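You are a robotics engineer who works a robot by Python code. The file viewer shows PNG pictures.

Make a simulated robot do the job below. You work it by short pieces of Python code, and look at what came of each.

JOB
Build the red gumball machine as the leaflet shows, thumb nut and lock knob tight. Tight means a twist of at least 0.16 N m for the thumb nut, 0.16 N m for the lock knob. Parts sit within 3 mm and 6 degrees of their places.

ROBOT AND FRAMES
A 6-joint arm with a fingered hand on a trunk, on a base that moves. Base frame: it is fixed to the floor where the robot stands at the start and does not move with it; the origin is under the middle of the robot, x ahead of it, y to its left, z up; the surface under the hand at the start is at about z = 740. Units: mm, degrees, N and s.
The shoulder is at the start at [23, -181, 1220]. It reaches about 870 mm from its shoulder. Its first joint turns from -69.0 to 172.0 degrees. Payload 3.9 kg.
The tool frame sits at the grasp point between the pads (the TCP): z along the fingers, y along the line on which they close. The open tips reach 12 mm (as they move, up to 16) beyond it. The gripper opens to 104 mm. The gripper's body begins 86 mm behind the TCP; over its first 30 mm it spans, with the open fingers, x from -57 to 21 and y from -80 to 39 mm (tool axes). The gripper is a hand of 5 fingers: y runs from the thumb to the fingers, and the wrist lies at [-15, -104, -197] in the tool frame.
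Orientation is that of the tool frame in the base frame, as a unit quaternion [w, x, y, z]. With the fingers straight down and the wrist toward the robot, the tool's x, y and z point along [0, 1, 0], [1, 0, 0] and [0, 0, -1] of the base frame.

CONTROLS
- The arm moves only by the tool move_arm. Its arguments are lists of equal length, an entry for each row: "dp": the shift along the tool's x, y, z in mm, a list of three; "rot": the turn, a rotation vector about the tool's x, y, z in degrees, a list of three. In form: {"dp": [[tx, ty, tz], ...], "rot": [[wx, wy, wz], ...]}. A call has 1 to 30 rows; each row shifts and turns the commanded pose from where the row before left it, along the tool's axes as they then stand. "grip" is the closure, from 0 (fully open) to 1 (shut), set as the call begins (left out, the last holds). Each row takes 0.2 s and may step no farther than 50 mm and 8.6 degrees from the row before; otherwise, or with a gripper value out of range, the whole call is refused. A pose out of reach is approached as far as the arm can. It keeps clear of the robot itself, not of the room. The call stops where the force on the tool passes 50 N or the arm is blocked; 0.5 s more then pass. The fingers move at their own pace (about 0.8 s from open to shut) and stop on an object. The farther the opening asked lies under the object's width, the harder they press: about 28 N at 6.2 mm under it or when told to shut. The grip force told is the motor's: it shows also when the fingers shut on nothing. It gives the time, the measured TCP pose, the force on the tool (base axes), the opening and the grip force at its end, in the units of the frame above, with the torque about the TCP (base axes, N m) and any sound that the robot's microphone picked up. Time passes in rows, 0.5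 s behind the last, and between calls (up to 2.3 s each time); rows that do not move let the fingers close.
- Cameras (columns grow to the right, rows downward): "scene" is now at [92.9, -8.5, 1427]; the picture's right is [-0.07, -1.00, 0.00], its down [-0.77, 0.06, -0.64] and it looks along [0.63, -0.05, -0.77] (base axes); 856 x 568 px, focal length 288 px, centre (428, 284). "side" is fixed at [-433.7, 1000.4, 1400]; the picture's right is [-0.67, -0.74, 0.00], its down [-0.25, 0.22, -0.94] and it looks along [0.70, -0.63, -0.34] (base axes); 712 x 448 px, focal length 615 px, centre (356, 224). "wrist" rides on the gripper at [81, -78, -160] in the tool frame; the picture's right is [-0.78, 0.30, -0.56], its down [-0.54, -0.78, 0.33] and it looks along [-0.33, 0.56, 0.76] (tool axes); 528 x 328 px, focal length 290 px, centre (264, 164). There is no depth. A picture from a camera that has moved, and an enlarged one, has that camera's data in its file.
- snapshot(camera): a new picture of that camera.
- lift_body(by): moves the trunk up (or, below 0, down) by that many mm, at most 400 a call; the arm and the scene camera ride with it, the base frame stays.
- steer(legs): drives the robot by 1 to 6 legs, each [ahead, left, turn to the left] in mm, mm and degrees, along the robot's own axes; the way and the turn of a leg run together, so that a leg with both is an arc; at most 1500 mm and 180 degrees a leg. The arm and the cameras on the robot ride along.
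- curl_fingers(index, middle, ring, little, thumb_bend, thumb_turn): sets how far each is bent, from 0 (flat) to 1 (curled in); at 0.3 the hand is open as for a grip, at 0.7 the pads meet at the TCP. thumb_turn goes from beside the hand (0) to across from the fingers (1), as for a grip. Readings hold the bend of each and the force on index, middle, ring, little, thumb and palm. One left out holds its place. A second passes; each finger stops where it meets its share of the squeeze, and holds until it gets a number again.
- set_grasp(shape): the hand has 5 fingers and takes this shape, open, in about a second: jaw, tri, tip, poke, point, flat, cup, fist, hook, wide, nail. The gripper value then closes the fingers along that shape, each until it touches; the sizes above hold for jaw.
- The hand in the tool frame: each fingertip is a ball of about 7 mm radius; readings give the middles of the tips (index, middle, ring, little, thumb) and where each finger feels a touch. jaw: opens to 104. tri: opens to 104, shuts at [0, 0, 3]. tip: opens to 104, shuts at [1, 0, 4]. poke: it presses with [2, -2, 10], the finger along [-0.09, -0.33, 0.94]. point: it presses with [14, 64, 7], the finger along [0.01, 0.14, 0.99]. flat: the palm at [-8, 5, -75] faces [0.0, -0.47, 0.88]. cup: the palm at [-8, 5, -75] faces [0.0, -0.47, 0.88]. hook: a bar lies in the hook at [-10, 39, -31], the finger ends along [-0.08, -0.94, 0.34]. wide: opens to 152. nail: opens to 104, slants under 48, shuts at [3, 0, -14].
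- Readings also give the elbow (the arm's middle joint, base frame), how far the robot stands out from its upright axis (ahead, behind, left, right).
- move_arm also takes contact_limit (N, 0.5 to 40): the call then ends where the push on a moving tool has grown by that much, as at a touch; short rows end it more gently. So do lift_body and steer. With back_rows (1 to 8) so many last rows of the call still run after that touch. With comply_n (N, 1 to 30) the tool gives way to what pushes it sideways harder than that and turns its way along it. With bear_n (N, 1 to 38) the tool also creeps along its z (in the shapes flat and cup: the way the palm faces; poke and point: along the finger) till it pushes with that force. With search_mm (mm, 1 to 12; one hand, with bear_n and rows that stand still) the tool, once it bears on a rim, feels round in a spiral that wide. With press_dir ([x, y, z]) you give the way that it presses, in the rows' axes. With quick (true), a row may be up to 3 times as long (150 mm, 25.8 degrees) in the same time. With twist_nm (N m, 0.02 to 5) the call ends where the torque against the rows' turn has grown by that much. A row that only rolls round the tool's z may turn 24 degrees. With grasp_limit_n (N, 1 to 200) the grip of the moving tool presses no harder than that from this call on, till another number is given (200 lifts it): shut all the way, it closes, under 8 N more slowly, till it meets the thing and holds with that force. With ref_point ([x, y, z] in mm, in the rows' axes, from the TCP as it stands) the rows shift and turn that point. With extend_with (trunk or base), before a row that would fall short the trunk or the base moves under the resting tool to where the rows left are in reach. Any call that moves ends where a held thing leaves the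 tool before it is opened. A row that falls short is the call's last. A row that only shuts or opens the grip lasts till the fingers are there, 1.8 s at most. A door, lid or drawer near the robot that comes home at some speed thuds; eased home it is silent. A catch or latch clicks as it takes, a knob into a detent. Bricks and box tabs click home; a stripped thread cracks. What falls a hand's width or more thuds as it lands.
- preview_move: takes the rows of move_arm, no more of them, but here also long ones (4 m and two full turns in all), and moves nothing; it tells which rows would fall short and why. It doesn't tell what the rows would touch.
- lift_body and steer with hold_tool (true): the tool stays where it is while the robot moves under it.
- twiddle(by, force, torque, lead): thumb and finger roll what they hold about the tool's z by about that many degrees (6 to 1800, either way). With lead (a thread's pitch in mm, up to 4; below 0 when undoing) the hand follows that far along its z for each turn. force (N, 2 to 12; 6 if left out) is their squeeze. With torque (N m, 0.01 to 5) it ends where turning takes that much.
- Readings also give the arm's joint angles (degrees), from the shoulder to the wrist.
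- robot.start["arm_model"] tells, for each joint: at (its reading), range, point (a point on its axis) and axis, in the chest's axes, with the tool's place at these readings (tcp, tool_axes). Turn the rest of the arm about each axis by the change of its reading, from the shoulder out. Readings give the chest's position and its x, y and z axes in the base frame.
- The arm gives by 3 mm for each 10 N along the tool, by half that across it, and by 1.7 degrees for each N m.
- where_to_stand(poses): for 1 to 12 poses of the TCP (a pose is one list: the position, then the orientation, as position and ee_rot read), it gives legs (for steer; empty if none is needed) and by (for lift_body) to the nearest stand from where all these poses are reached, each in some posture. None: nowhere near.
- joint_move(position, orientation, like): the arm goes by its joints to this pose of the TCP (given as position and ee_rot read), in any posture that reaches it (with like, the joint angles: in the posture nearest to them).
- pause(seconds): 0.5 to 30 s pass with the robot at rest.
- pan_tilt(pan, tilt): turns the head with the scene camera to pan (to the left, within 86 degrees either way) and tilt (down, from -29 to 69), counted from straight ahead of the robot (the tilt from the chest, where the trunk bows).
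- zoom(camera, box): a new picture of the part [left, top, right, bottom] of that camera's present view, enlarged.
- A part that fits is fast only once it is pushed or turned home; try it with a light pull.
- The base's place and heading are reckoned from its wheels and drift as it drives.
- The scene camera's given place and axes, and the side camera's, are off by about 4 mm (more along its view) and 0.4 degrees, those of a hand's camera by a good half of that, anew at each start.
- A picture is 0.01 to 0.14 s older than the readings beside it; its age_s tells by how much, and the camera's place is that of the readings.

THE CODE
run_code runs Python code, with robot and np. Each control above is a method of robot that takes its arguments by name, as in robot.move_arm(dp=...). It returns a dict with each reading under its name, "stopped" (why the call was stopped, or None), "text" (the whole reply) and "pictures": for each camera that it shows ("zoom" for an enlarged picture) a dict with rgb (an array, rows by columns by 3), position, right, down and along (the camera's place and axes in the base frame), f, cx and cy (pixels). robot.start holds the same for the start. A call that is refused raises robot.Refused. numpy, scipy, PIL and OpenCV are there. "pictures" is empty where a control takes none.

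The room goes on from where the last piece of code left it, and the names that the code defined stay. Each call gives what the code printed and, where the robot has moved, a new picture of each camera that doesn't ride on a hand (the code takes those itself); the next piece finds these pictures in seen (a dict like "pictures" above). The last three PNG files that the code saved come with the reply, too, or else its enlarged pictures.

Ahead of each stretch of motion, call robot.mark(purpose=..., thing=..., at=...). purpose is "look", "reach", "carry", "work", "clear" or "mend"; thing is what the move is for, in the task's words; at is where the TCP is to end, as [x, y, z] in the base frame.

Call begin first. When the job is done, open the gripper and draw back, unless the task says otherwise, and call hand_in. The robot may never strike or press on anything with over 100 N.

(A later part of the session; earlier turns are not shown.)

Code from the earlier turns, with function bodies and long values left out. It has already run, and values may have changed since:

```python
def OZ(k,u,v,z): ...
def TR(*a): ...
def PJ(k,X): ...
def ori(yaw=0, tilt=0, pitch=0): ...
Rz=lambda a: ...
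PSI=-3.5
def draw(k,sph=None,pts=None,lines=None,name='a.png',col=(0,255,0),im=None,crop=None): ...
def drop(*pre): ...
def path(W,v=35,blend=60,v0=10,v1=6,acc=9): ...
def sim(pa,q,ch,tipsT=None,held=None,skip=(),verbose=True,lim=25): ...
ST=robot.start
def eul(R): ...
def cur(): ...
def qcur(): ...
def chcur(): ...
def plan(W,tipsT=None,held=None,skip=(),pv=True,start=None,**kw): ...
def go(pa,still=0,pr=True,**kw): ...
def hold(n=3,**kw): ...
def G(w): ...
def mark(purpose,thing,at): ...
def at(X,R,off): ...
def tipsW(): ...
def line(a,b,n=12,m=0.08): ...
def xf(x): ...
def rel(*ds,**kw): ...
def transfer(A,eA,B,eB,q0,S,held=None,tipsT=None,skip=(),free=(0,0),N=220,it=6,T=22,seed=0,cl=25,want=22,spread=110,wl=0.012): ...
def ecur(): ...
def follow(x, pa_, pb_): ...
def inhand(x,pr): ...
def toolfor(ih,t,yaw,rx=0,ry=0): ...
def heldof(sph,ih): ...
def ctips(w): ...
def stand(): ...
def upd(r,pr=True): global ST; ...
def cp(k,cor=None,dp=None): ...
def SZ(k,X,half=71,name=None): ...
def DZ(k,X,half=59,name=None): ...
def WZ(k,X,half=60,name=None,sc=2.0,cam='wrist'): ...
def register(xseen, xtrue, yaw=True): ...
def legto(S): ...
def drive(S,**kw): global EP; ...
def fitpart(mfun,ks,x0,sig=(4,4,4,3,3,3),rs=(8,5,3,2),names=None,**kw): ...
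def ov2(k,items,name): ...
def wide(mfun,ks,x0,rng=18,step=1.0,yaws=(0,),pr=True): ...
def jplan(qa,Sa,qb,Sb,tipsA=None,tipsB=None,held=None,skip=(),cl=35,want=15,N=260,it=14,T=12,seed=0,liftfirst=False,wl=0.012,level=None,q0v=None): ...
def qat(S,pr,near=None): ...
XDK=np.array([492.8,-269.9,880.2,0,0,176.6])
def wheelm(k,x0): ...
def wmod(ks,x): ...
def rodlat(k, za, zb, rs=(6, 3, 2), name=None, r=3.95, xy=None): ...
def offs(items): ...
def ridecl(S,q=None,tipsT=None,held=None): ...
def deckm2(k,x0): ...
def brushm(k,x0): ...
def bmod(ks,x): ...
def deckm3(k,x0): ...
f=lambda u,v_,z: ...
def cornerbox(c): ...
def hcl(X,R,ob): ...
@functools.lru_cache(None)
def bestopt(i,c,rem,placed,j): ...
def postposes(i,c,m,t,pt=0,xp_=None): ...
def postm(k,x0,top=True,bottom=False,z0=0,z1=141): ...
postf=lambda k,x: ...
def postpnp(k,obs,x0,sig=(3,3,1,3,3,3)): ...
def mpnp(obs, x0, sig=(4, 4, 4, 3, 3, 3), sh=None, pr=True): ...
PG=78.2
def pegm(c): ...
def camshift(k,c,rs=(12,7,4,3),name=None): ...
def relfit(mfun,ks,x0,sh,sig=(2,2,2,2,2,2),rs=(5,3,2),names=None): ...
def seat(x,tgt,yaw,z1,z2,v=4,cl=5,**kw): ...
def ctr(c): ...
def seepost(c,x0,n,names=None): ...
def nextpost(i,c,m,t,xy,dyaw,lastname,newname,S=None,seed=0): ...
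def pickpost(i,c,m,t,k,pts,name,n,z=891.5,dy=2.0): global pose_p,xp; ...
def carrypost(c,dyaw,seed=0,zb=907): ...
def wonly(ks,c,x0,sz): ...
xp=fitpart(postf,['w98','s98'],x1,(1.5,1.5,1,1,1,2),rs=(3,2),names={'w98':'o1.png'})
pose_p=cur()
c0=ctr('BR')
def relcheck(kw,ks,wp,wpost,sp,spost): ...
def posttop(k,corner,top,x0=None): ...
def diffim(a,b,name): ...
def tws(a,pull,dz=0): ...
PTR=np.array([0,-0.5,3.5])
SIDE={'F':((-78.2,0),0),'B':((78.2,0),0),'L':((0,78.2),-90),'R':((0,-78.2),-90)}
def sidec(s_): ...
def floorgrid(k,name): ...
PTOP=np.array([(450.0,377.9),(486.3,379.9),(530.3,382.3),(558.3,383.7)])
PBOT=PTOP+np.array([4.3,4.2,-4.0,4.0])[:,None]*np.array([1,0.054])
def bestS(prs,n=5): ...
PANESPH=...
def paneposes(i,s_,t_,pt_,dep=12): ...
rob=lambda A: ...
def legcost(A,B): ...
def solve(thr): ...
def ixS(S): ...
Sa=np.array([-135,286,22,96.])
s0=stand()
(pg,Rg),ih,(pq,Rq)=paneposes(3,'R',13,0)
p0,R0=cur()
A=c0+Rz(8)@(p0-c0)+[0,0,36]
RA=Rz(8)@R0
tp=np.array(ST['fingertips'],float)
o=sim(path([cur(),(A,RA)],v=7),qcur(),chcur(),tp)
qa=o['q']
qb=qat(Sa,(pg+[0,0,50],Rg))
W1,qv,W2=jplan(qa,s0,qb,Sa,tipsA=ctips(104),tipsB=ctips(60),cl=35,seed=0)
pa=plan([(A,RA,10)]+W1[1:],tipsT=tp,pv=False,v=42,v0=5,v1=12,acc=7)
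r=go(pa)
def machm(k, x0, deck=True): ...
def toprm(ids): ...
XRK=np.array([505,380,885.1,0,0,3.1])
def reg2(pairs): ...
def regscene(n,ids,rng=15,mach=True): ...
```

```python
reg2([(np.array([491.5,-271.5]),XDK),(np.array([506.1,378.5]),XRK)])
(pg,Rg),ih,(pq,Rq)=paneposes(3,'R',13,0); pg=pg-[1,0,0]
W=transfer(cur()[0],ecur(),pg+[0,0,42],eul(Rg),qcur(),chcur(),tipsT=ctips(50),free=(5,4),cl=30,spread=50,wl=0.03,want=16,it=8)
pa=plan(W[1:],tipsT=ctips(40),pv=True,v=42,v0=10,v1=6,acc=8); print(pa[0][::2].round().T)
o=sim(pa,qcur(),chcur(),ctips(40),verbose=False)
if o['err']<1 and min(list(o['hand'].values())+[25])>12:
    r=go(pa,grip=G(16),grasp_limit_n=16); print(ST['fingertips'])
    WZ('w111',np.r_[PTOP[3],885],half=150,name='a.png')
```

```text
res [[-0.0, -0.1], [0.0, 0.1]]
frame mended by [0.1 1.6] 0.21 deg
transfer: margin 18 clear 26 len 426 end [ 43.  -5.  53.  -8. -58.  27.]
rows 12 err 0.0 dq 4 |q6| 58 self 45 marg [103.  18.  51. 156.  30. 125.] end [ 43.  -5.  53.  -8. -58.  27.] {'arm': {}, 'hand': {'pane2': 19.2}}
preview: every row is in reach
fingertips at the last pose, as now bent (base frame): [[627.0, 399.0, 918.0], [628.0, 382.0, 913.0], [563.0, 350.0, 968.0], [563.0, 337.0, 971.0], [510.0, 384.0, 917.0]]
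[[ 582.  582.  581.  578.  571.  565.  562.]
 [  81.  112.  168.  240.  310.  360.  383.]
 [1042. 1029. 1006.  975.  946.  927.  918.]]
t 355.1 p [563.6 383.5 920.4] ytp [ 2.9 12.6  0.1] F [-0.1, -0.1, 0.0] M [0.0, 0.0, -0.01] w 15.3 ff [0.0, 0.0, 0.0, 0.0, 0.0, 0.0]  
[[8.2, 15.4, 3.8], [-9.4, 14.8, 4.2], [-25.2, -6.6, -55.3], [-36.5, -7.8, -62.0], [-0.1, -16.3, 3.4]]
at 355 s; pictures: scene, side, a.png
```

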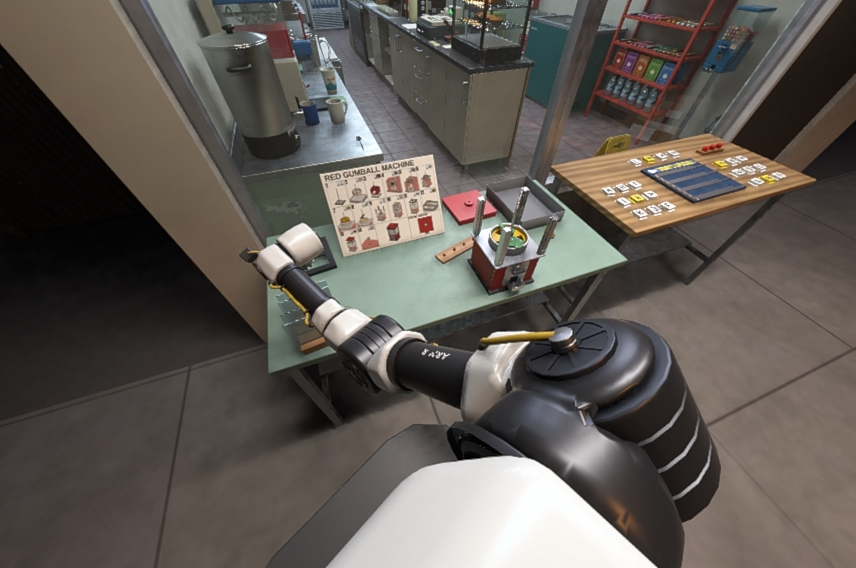

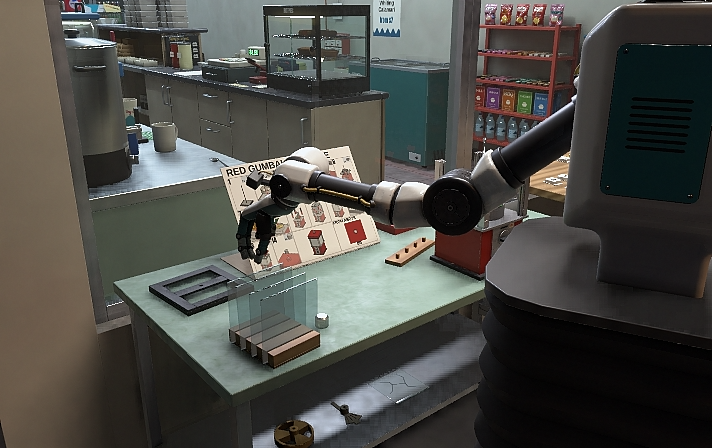

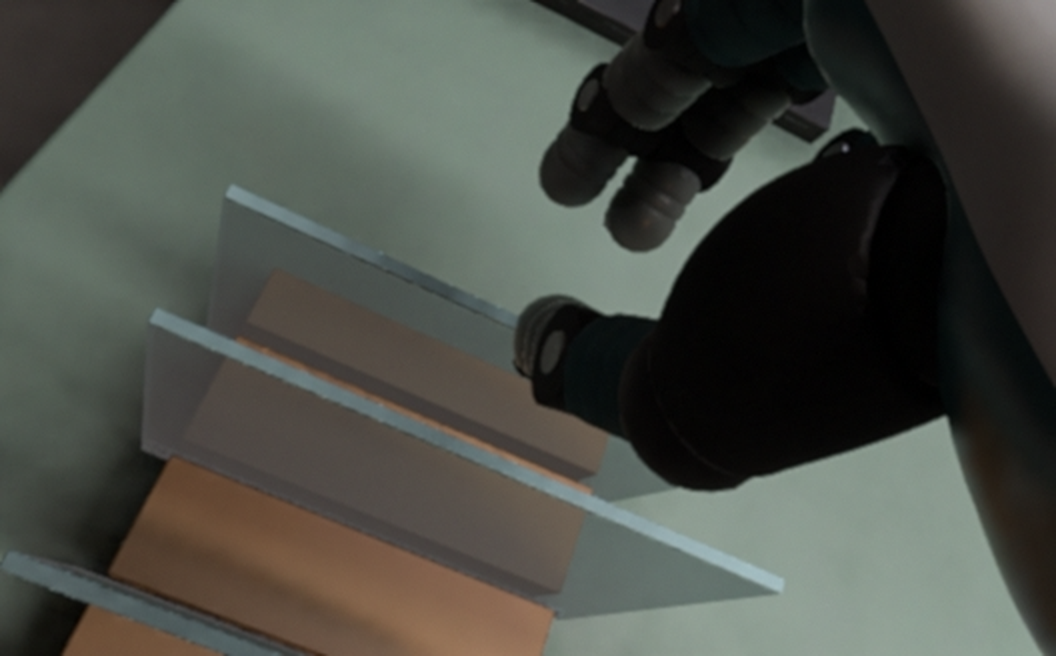

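```python
for z in (884,885,886):
    a=OZ('w111',230,191,z); b=OZ('w111',500,318,z); c_=OZ('w111',155,317,z); d_=OZ('w111',783,585,z)
    print(z,'p3 left',a,'on edge',b,'p2',(c_+d_)/2,'w %.1f yaw %.1f'%(np.linalg.norm(c_-d_),np.degrees(np.arctan2(*(c_-d_)[[1,0]]))-90))
print('p2 bottom',OZ('w111',143,447,744),OZ('w111',556,614,744))
DZ('d111',cur()[0]+[0,0,-25],half=40,name='b.png'); tw_=tipsW(); print(tw_)
draw('d111',sph=np.c_[np.array(tw_)[[0,1,4]],[7,7,7]],lines=[np.array([np.r_[PTOP[i],885]+Rz(3.1)@[0,s_*69.3,0] for s_ in (1,-1)]) for i in range(4)],name='b.png');
```

```text
884 p3 left [555.08 451.37 884.  ] on edge [557.84 389.98 884.  ] p2 [531.08 380.55 884.  ] w 138.3 yaw 3.4
885 p3 left [554.74 451.23 885.  ] on edge [557.48 390.12 885.  ] p2 [530.85 380.74 885.  ] w 137.6 yaw 3.4
886 p3 left [554.39 451.08 886.  ] on edge [557.12 390.27 886.  ] p2 [530.62 380.93 886.  ] w 137.0 yaw 3.4
p2 bottom [522.4  450.53 744.  ] [530.63 312.8  744.  ]
[[578.57 393.08 918.49]
 [578.84 375.98 914.27]
 [558.86 346.54 968.87]
 [558.3  334.01 972.95]
 [547.33 383.29 917.05]]
at 355 s; pictures: b.png
```

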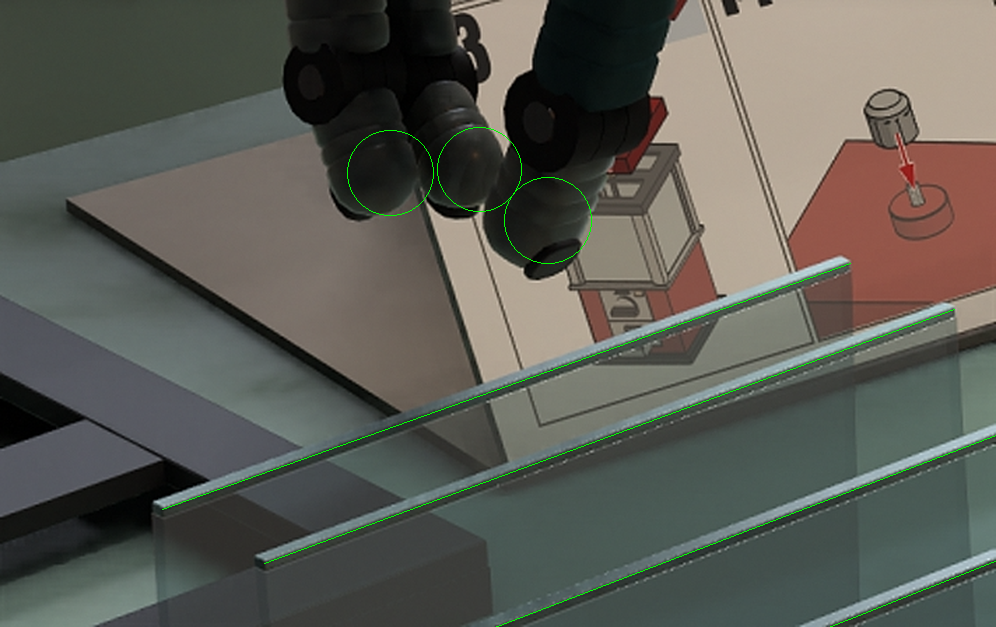

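```python
def pickpane(i,top,lean,t_,name,yaw=3.2,dep=12.5,lift=34):
    global xp,pose_p
    R=ori(yaw,t_,0); pg=at(np.r_[np.array(top)+lean*np.array([1,.054]),885-dep],R,PTR); mark('reach',name,pg)
    r=go(path([cur(),(pg+[0,0,27],R,8),(pg,R)],v=10,v0=5,v1=4),contact_limit=4)
    if r['stopped']: return r
    hold(3,grip=1,grasp_limit_n=16)
    if ST['finger_force']<12: hold(2)
    print(np.array(ST['fingertips'])[[0,1,4]].tolist()); pose_p=cur(); tw_=np.array(tipsW()); c_=0.25*(tw_[0]+tw_[1])+0.5*tw_[4]
    xp=np.r_[np.array(top)+lean*np.array([1,.054]),744,0,0,yaw]
    mark('carry',name,pg+[0,0,lift])
    r=go(rel((0,0,lift),v=8,v0=3,v1=8),contact_limit=6); drop('pane%d'%i); xp=follow(xp,pose_p,cur()); pose_p=cur()
    print(np.array(ST['fingertips'])[[0,1,4]].tolist(),xp); return r
r=pickpane(3,(558.7,382.4),3.0,13,'first pane')
WZ('w112',xp[:3]+[0,0,90],half=170,name='a.png'); DZ('d112',xp[:3]+[0,0,60],half=85,name='b.png');
```

```text
t 357.4 p [562.  382.5 875.5] ytp [ 3.2 13.4 -0.2] F [-0.6, -0.3, -0.4] M [0.0, 0.0, 0.0] w 15.3 ff [0.0, 0.0, 0.1, 0.0, 0.0, 0.0]  
t 359.0 p [562.  382.3 875.3] ytp [ 3.2 13.3 -0.3] F [0.9, 0.7, -0.3] M [-0.02, -0.03, 0.0] w 0.1 ff [7.6, 7.3, 0.0, 0.0, 14.9, 0.0]  {'mean force': [0.17, -0.21, 0.19]}
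[[9.6, 6.1, 3.4], [-8.6, 6.7, 3.7], [-0.3, -5.0, 3.1]]
t 360.8 p [561.5 381.7 908.8] ytp [ 3.2 13.3 -0.3] F [0.9, 0.2, -1.2] M [0.02, -0.01, 0.01] w 0.1 ff [8.1, 7.4, 0.1, 0.1, 15.6, 0.0]  
[[10.3, 6.8, 3.1], [-8.6, 6.7, 3.7], [-0.3, -5.0, 3.1]] [561.2  381.96 777.5   -0.     0.     3.2 ]
at 361 s; pictures: scene, side, a.png, b.png
```

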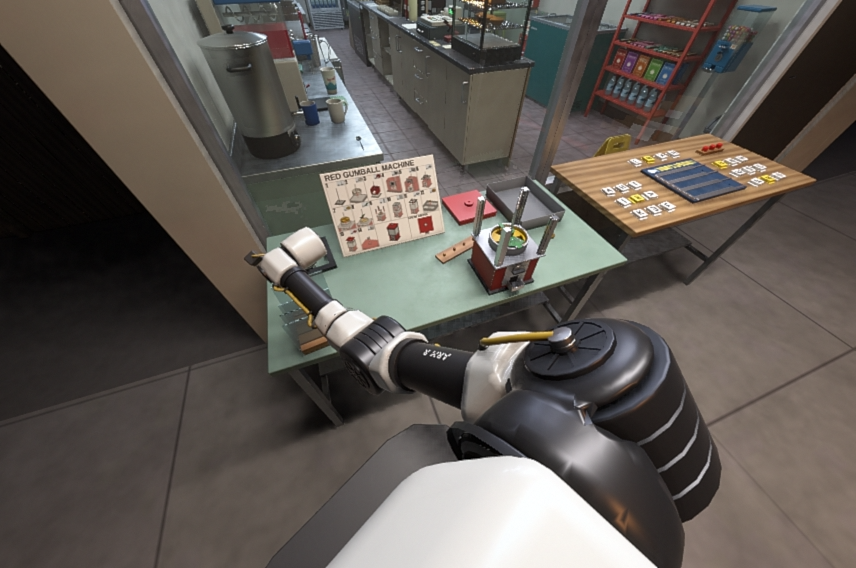

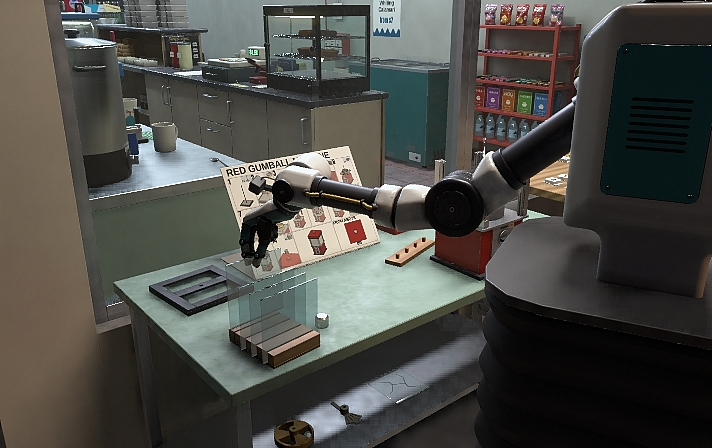

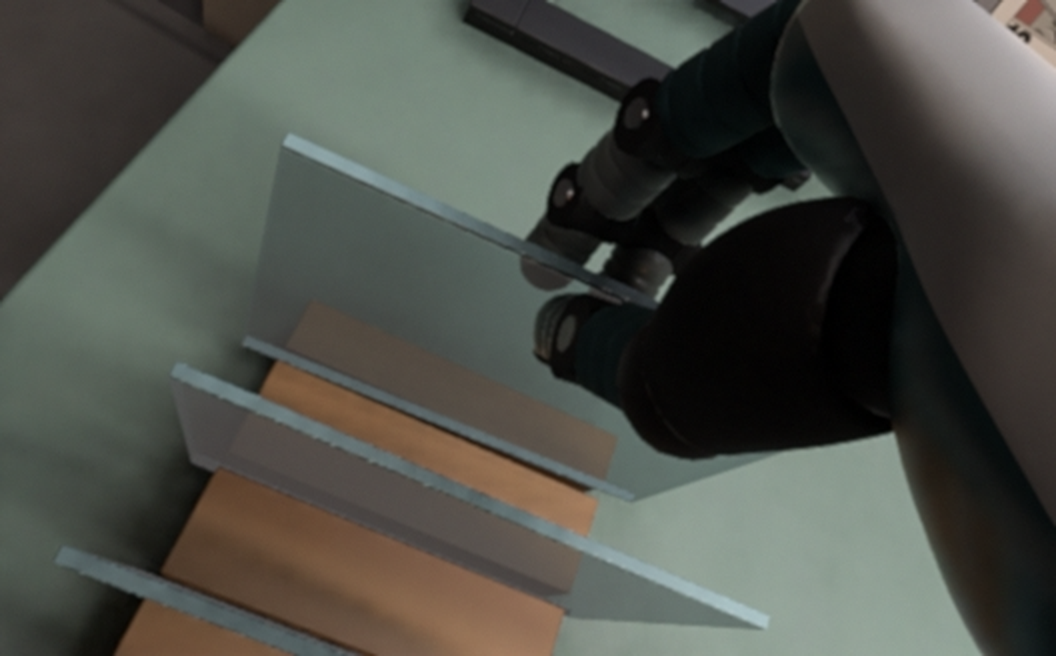

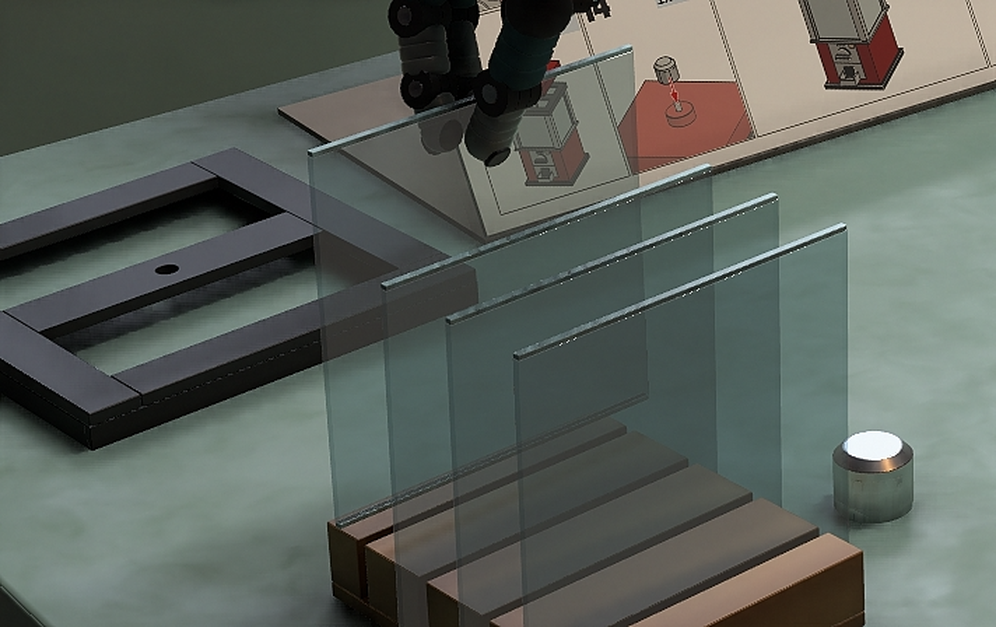

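```python
TL_=TR(('w112',288,140),('d112',310,153)); BL_=TR(('w112',246,342),('d112',338,527)); BR_=TR(('w112',633,497),('d112',647,396)); print(TL_,BL_,BR_,np.linalg.norm(TL_[0]-BL_[0]),np.linalg.norm(BR_[0]-BL_[0]))
PW,PH=69.0,140.0
def panem(k,x0,top=True):
    t,R=xf(x0); c=R.T@(cp(k)['position']-t); sx=np.sign(c[0])*1.5; L=[]
    L+=[line([s_,-PW,0],[s_,PW,0],14,.03) for s_ in (sx,-sx)]
    if top: L+=[line([s_,5,PH],[s_,PW,PH],8,.05) for s_ in (sx,-sx)]
    for sy in (1,-1):
        near=(c[1]-sy*PW)*sy>0
        L.append(line([-sx if near else sx,sy*PW,0],[-sx if near else sx,sy*PW,PH*(1 if sy>0 else .6)],10,.05))
    return L
obs=[('w112',(0,PW,PH),(288,140)),('w112',(0,PW,0),(246,342)),('w112',(0,-PW,0),(633,497))]
x1=mpnp(obs,xp+[0,0,1,0,0,0],(3,3,2,3,3,2))
x2=fitpart(panem,['w112'],x1,(2,2,2,2,2,2),rs=(3,2,2),names={'w112':'o1.png'})
x3=mpnp(obs+[('d112',(0,PW,PH),(310,153)),('d112',(0,-PW,PH),(631,48)),('d112',(0,PW,0),(338,527)),('d112',(0,-PW,0),(647,396))],xp+[0,0,1,0,0,0],(3,3,2,3,3,2),sh={'d':np.array([0.,1.2,-0.6])*0})
```

```text
(array([557.82, 450.98, 919.7 ]), array([2.1, 2.1])) (array([554.17, 453.23, 781.44]), array([2.3, 2.3])) (array([565.69, 315.51, 780.56]), array([1.5, 1.5])) 138.32929999957332 138.20449304938955
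pnp [559.38 382.4  779.14   0.74   1.15   5.16] res [-0. -0.  1.  0. -1. -0.]
fit [558.94 382.82 780.4    0.68   0.97   4.83] sd [0.18 0.29 0.65 0.21 0.07 0.13] n 59 inl 0.98
pnp [560.61 383.17 779.32   0.76   1.25   5.79] res [-1. -5.  0. -2. -1. -7. 10.  1.  3. -3. 11.  3.  3.  2.]
at 361 s; pictures: o1.png
```

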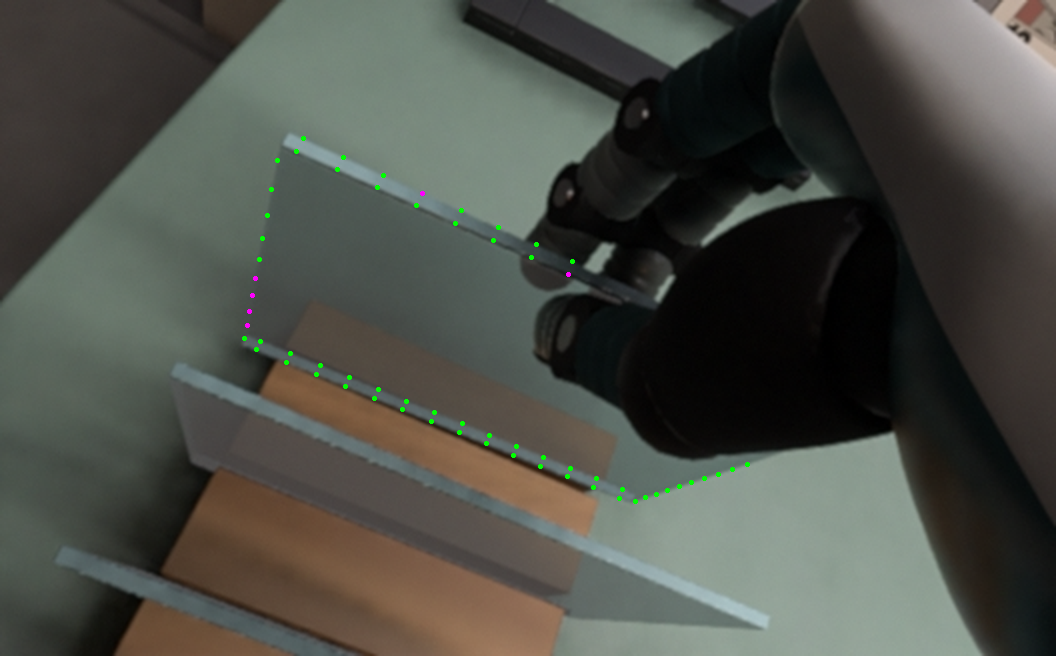

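```python
PH=139.0
xp=fitpart(panem,['w112'],x2,(2,2,1,2,2,2),rs=(3,2,2)); pose_p=cur()
def carrypane(s_,S=None,zb=1032,seed=0,q0=None,start=None,up=22):
    ih=inhand(xp,pose_p); hp=heldof(PANESPH,ih); pp,R2=toolfor(ih,[*sidec(s_)[:2],zb],PSI+SIDE[s_][1]); print(pp,eul(R2))
    W=transfer(cur()[0],ecur(),pp+[0,0,up],eul(R2),qcur(),chcur(),held=hp,cl=28,spread=110,wl=0.015,want=16,it=10,seed=seed,free=(3,3))
    pa=plan(W[1:]+[(pp,R2)],held=hp,pv=False,v=38,v0=8,v1=5,acc=6); print(pa[0][::3].round().T); print(np.array([eul(R) for R in pa[1][::3]]).round().T); return pa
pa=carrypane('R')
```

```text
fit [558.81 382.83 780.94   0.66   1.12   4.82] sd [0.16 0.26 0.58 0.18 0.07 0.13] n 59 inl 0.98
[ 488.44 -348.25 1159.89] [-95.12  12.61   0.77]
transfer: margin 18 clear 24 len 1157 end [ 59.  58.  41.  -5. -88.  73.]
rows 28 err 0.0 dq 5 |q6| 57 self 42 marg [105.  18.  40. 154.  19.  97.] end [ 54.  59.  43.  -1. -87.  75.] {'arm': {}, 'hand': {'pane2': 24.2}, 'held': {'panerack': 13.1, 'cpostFR': 9.8, 'cpostBR': 9.8, 'pane2': 19.2}}
[[ 562.  569.  582.  590.  592.  588.  576.  549.  508.  488.]
 [ 382.  337.  250.  156.   64.  -30. -127. -231. -320. -348.]
 [ 909.  929.  976. 1036. 1098. 1160. 1213. 1241. 1211. 1168.]]
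[[  3.  -4. -17. -28. -39. -49. -60. -73. -89. -95.]
 [ 13.  13.  12.  12.  12.  12.  12.  13.  13.  13.]
 [ -0.  -0.   1.   2.   3.   3.   4.   3.   2.   1.]]
at 361 s; pictures: none, as the robot has not moved
```

```python
mark('carry','first pane',pa[0][-1]-[0,0,152])
r=go(pa); x0=follow(xp,pose_p,cur()); print(x0)
WZ('w113',x0[:3]+[0,0,50],half=170,name='a.png'); SZ('s113',x0[:3]+[0,0,0],half=50,name='b.png');
```

```text
t 366.8 p [ 488.6 -349.8 1158.7] ytp [-95.1  12.7   0.8] F [0.3, -0.2, -0.1] M [-0.02, -0.03, -0.02] w 0.1 ff [7.1, 7.8, 0.1, 0.0, 14.8, 0.0]  
[ 488.5  -349.6  1030.81   -0.03   -0.07  -93.43]
at 367 s; pictures: scene, side, a.png, b.png
```

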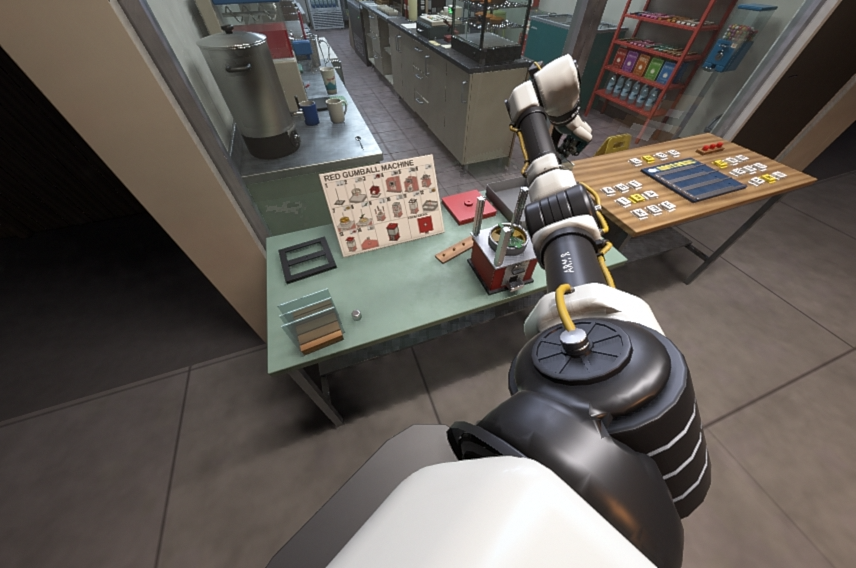

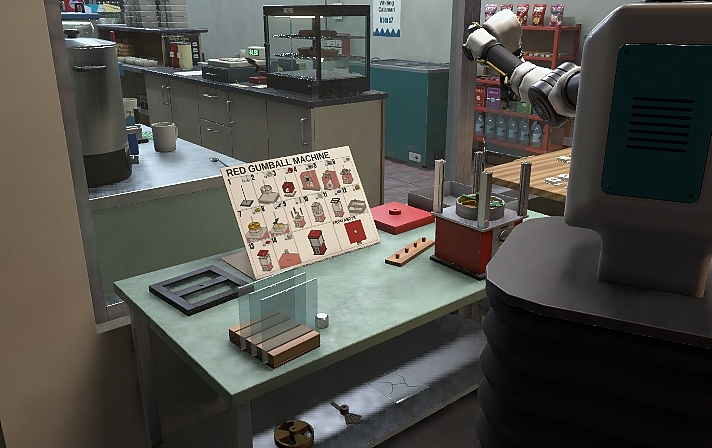

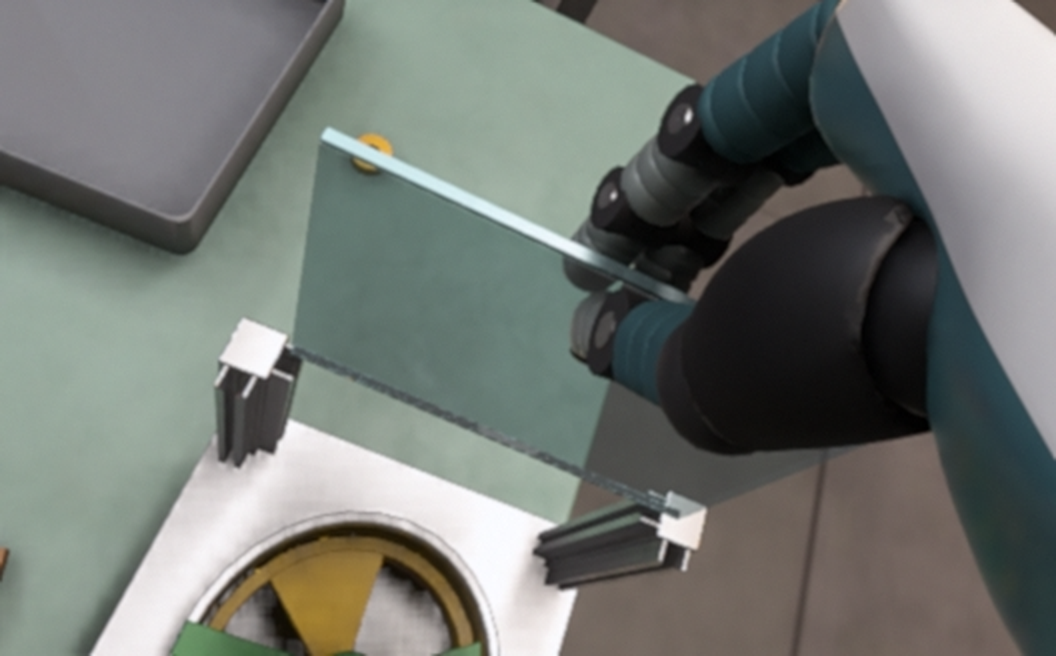

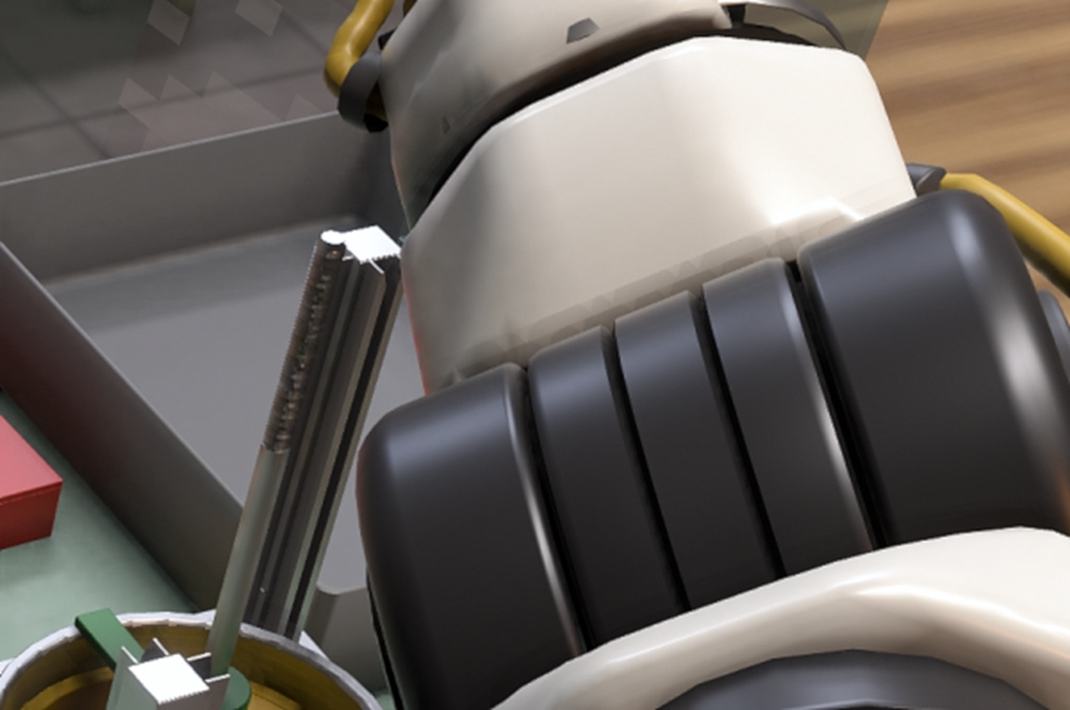

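```python
def twoposts(k,x0):
    # the two post tops, in the frame of the pane's place (origin: middle, at the posts' tops)
    L=[]
    for b in (1,-1):
        V=np.array([[1,1],[-1,1],[-1,-1],[1,-1]])*7.6+[0,b*PG]; L+=[line([*V[j],0],[*V[(j+1)%4],0],6,.12) for j in range(4)]
    return L
def seepane(s_,x0,n,rs=(8,5,3,2)):
    xt=np.r_[sidec(s_)[:2],1021.2,0,0,PSI+SIDE[s_][1]]; Rt=Rz(xt[5]); ka,kb,kc='w%da'%n,'w%db'%n,'w%dc'%n
    WZ(ka,x0[:3]+[0,0,50],half=170); WZ(kb,xt[:3]+Rt@[0,70,0],half=44); WZ(kc,xt[:3]+Rt@[0,-70,0],half=44)
    xt=wide(twoposts,[ka],xt,8,0.5,pr=False); xt=fitpart(twoposts,[ka,kb,kc],xt,(3,3,2,.1,.1,1),rs=(4,3,2))
    xa=fitpart(panem,[ka],x0,(3,3,2,2,2,2),rs=(6,4,3,2),pr=False); x=fitpart(panem,[ka,kb,kc],xa,(2,2,2,2,2,2),rs=(4,3,2))
    for k,nm in ((kb,'o1.png'),(kc,'o2.png')): ov2(k,[(twoposts,xt),(panem,x)],nm)
    Rt=Rz(xt[5]); t,R=xf(x); print('corners in the slot frame',Rt.T@(t+R@[0,PW,0]-xt[:3]),Rt.T@(t+R@[0,-PW,0]-xt[:3]),'top mid',Rt.T@(t+R@[0,0,PH]-xt[:3])); return x,xt
x,xt=seepane('R',x0,114)
DZ('d114',xt[:3]+[0,0,10],half=50,name='c.png');
```

```text
fit [ 488.28 -347.41 1019.99    0.03    0.06  -93.3 ] sd [0.05 0.07 0.22 0.12 0.16 0.05] n 96 inl 0.76
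fit [ 486.   -346.9  1031.21    1.48    1.47  -94.87] sd [0.06 0.04 0.17 0.03 0.08 0.04] n 97 inl 0.94
corners in the slot frame [ 1.5  66.64  9.3 ] [ -2.25 -71.25  13.13] top mid [  3.     1.46 150.13]
at 367 s; pictures: o1.png, o2.png, c.png
```

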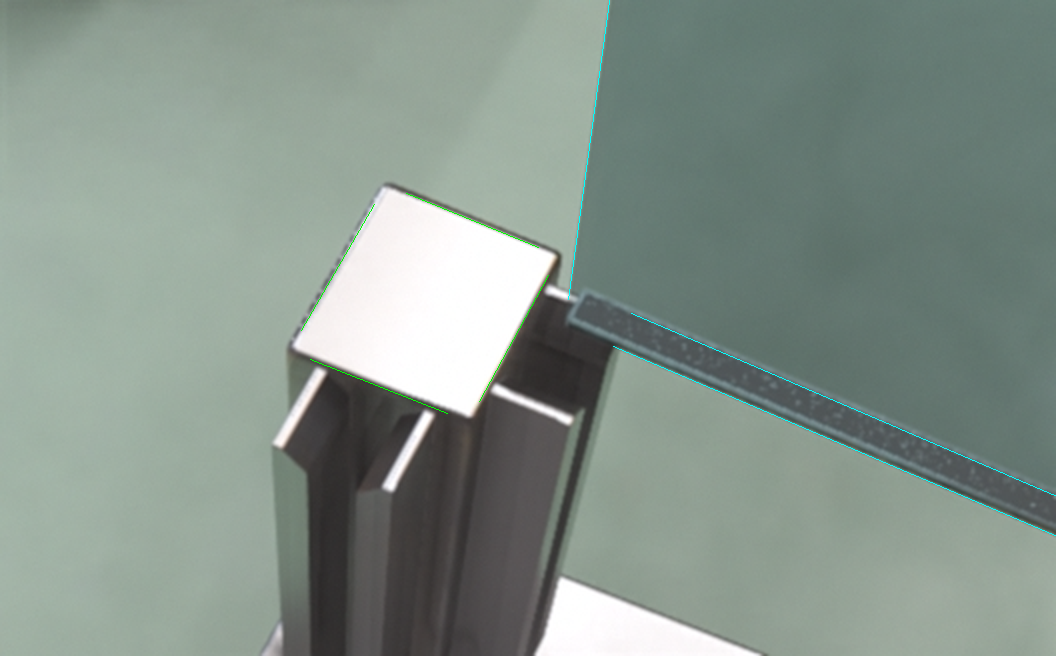

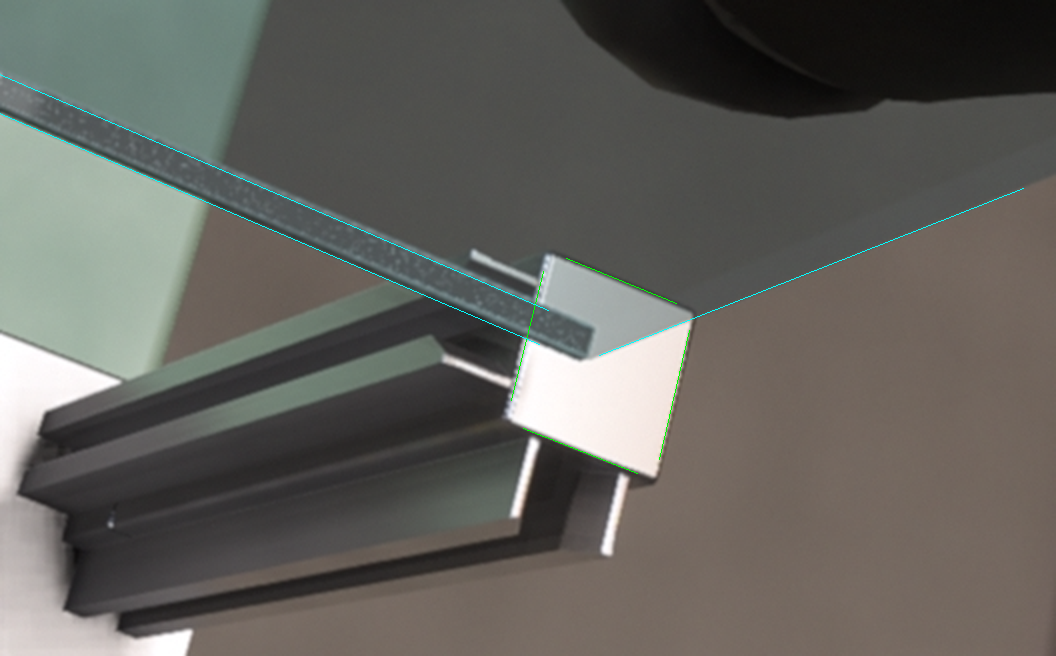

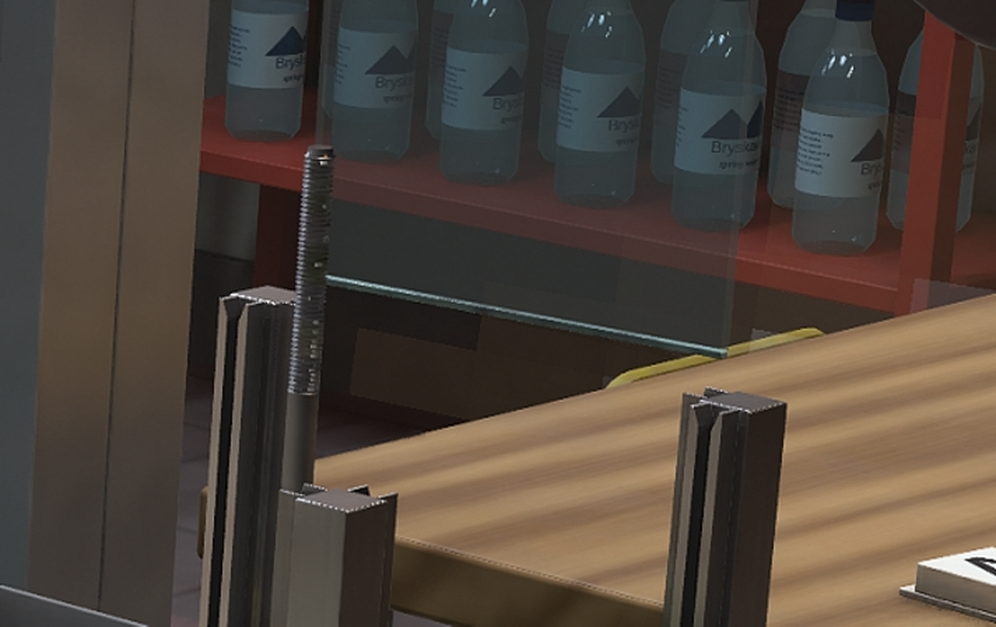

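```python
t,R=xf(x); Rt=Rz(xt[5])
pFR=xt[:3]+Rt@[0,-PG,0]; print(PJ('d114',t+R@[0,-PW,0])-PJ('d114',pFR), 'seen',np.array([727-748,353-401]))
def alignpane(x,xt,dz):
    ih=inhand(x,cur()); return toolfor(ih,xt[:3]+[0,0,dz],xt[5])
pr=cur(); p1,R1=alignpane(x,xt,5); print(p1-pr[0],eul(R1))
r=go(path([pr,(p1,R1)],v=5,v0=3,v1=3,acc=2),contact_limit=3.5); x0=follow(x,pr,cur())
x,xt=seepane('R',x0,115)
```

```text
[[-23.35 -53.92]] seen [-21 -48]
[-1.    2.77 -6.16] [-93.52  14.27   2.14]
t 368.1 p [ 488.  -345.2 1152.1] ytp [-93.6  14.4   1.9] F [0.3, 0.3, -1.0] M [-0.03, 0.01, -0.02] w 0.1 ff [7.1, 7.8, 0.0, 0.1, 14.9, 0.0]  
fit [ 488.31 -347.86 1020.55    0.03    0.01  -93.3 ] sd [0.04 0.06 0.13 0.12 0.1  0.04] n 95 inl 0.81
fit [ 488.3  -346.09 1025.33    0.43    0.16  -93.33] sd [0.12 0.06 0.21 0.04 0.14 0.06] n 96 inl 0.85
corners in the slot frame [-1.73 68.89  4.56] [ -1.8  -69.11   5.  ] top mid [ -0.74   0.34 143.77]
at 368 s; pictures: scene, side, o1.png, o2.png
```

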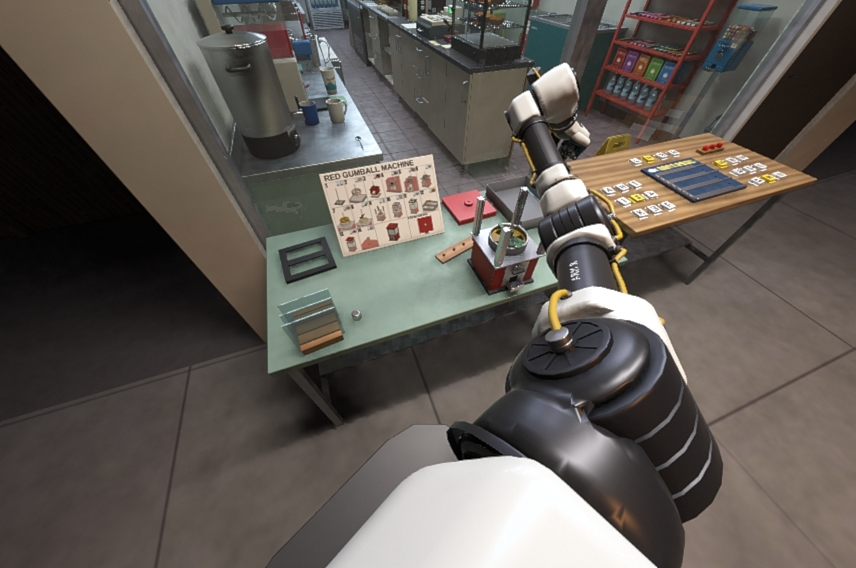

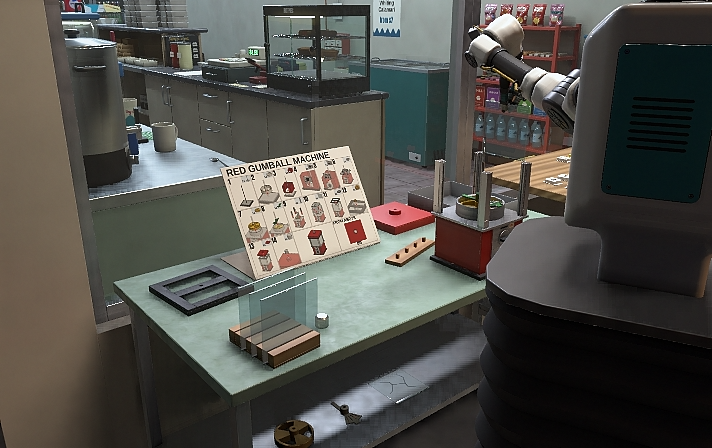

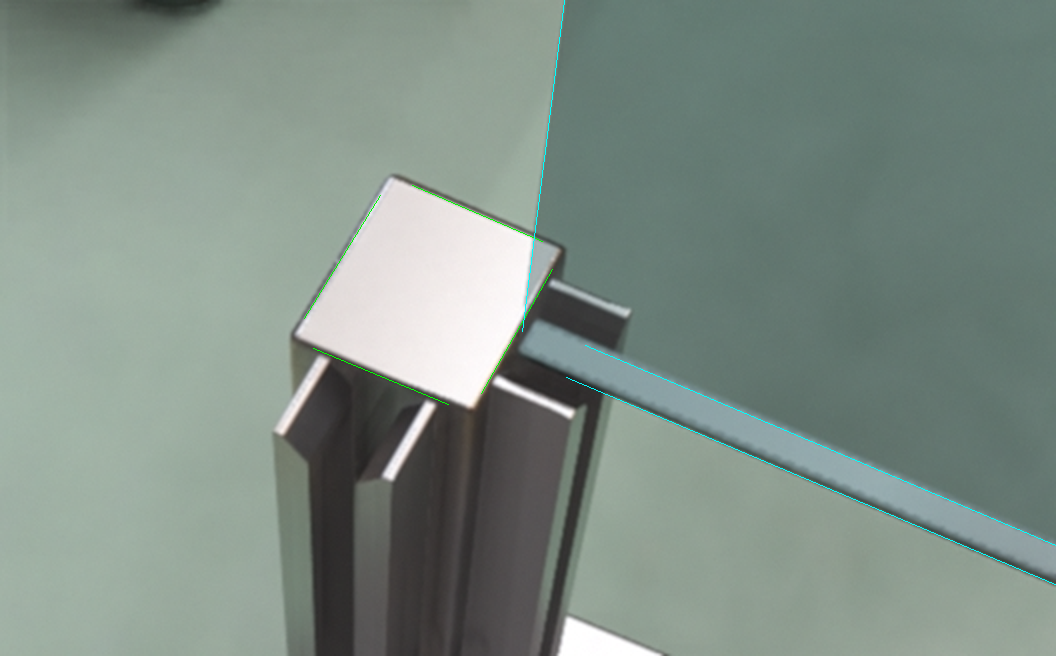

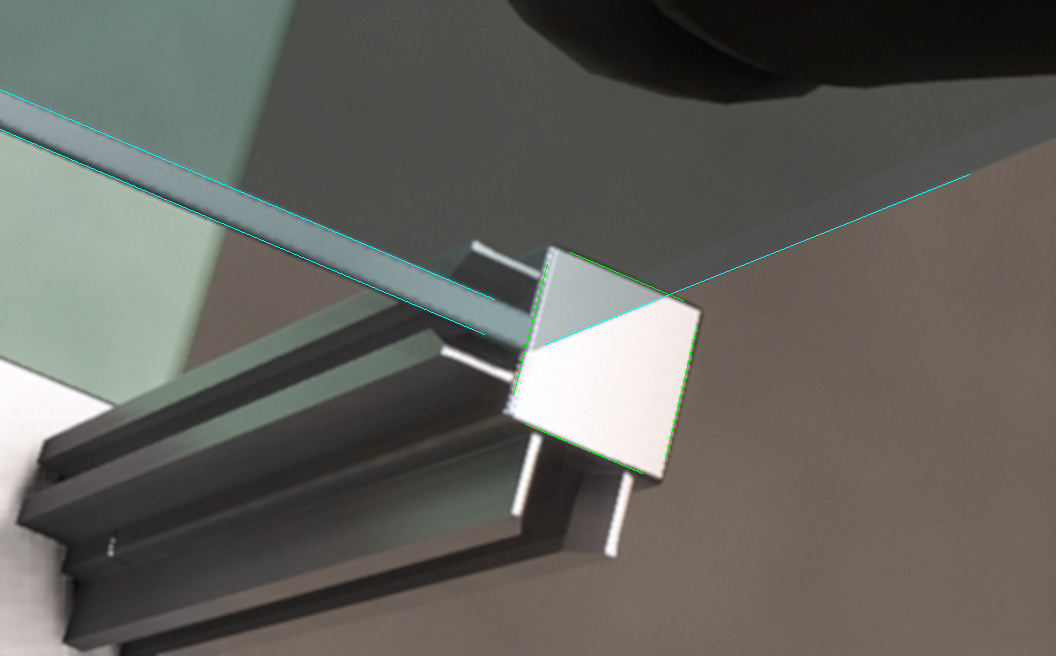

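```python
def feedpane(x,xt,z1=2.0,zend=-142.0,cl=3.5,check=True):
    pr=cur(); p1,R1=alignpane(x,xt,z1); p2,_=alignpane(x,xt,-10); p3,_=alignpane(x,xt,zend); print('shift',(p1-pr[0]).round(1))
    a=path([pr,(p1,R1,0.5),(p2,R1)],v=3,v0=2,v1=3,acc=2); b=path([(p2,R1),(p3,R1)],v=5.2,v0=4,v1=2.5,acc=1)
    o=sim(b,qcur(),chcur(),ST['fingertips'])
    if o['err']>1: return x
    pa=(np.vstack([a[0],b[0][1:]]),np.vstack([a[1],b[1][1:]]))
    r=go(pa,contact_limit=cl); x0=follow(x,pr,cur()); print('bottom at',(Rz(xt[5]).T@(x0[:3]-xt[:3])).round(1),x0[3:]); return x0
x0=feedpane(x,xt)
WZ('w116',x0[:3]+[0,0,90],half=200,name='a.png'); DZ('d116',XDK[:3]+[0,0,80],half=75,name='c.png');
```

```text
shift [-0.3 -0.8 -2.8]
rows 27 err 0.0 dq 1 |q6| 72 self 194 marg [ 95.  79.  44. 152.  28.  81.] end [ 29.  56.  46.   9. -72.  91.] {'arm': {}, 'hand': {'rod': 20.7, 'cpostFR': 9.9}}
t 371.7 p [ 487.5 -348.2 1086.8] ytp [-93.7  14.7   2.5] F [0.3, 0.3, -0.7] M [0.04, -0.01, 0.01] w 0.1 ff [7.1, 7.7, 0.0, 0.0, 15.0, 0.1]  
t 375.7 p [ 487.5 -347.8 1008.1] ytp [-93.7  14.7   2.5] F [0.1, 0.4, 1.0] M [0.03, -0.02, 0.0] w 0.1 ff [7.9, 7.8, 0.0, 0.1, 15.9, 0.1] STOP:stopped in row 17: the force on the tool changed by as much as was asked; the commanded pose now lies on the r 
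bottom at [   2.1    0.1 -139.2] [ -0.14  -0.05 -93.4 ]
at 376 s; pictures: scene, side, a.png, c.png
```

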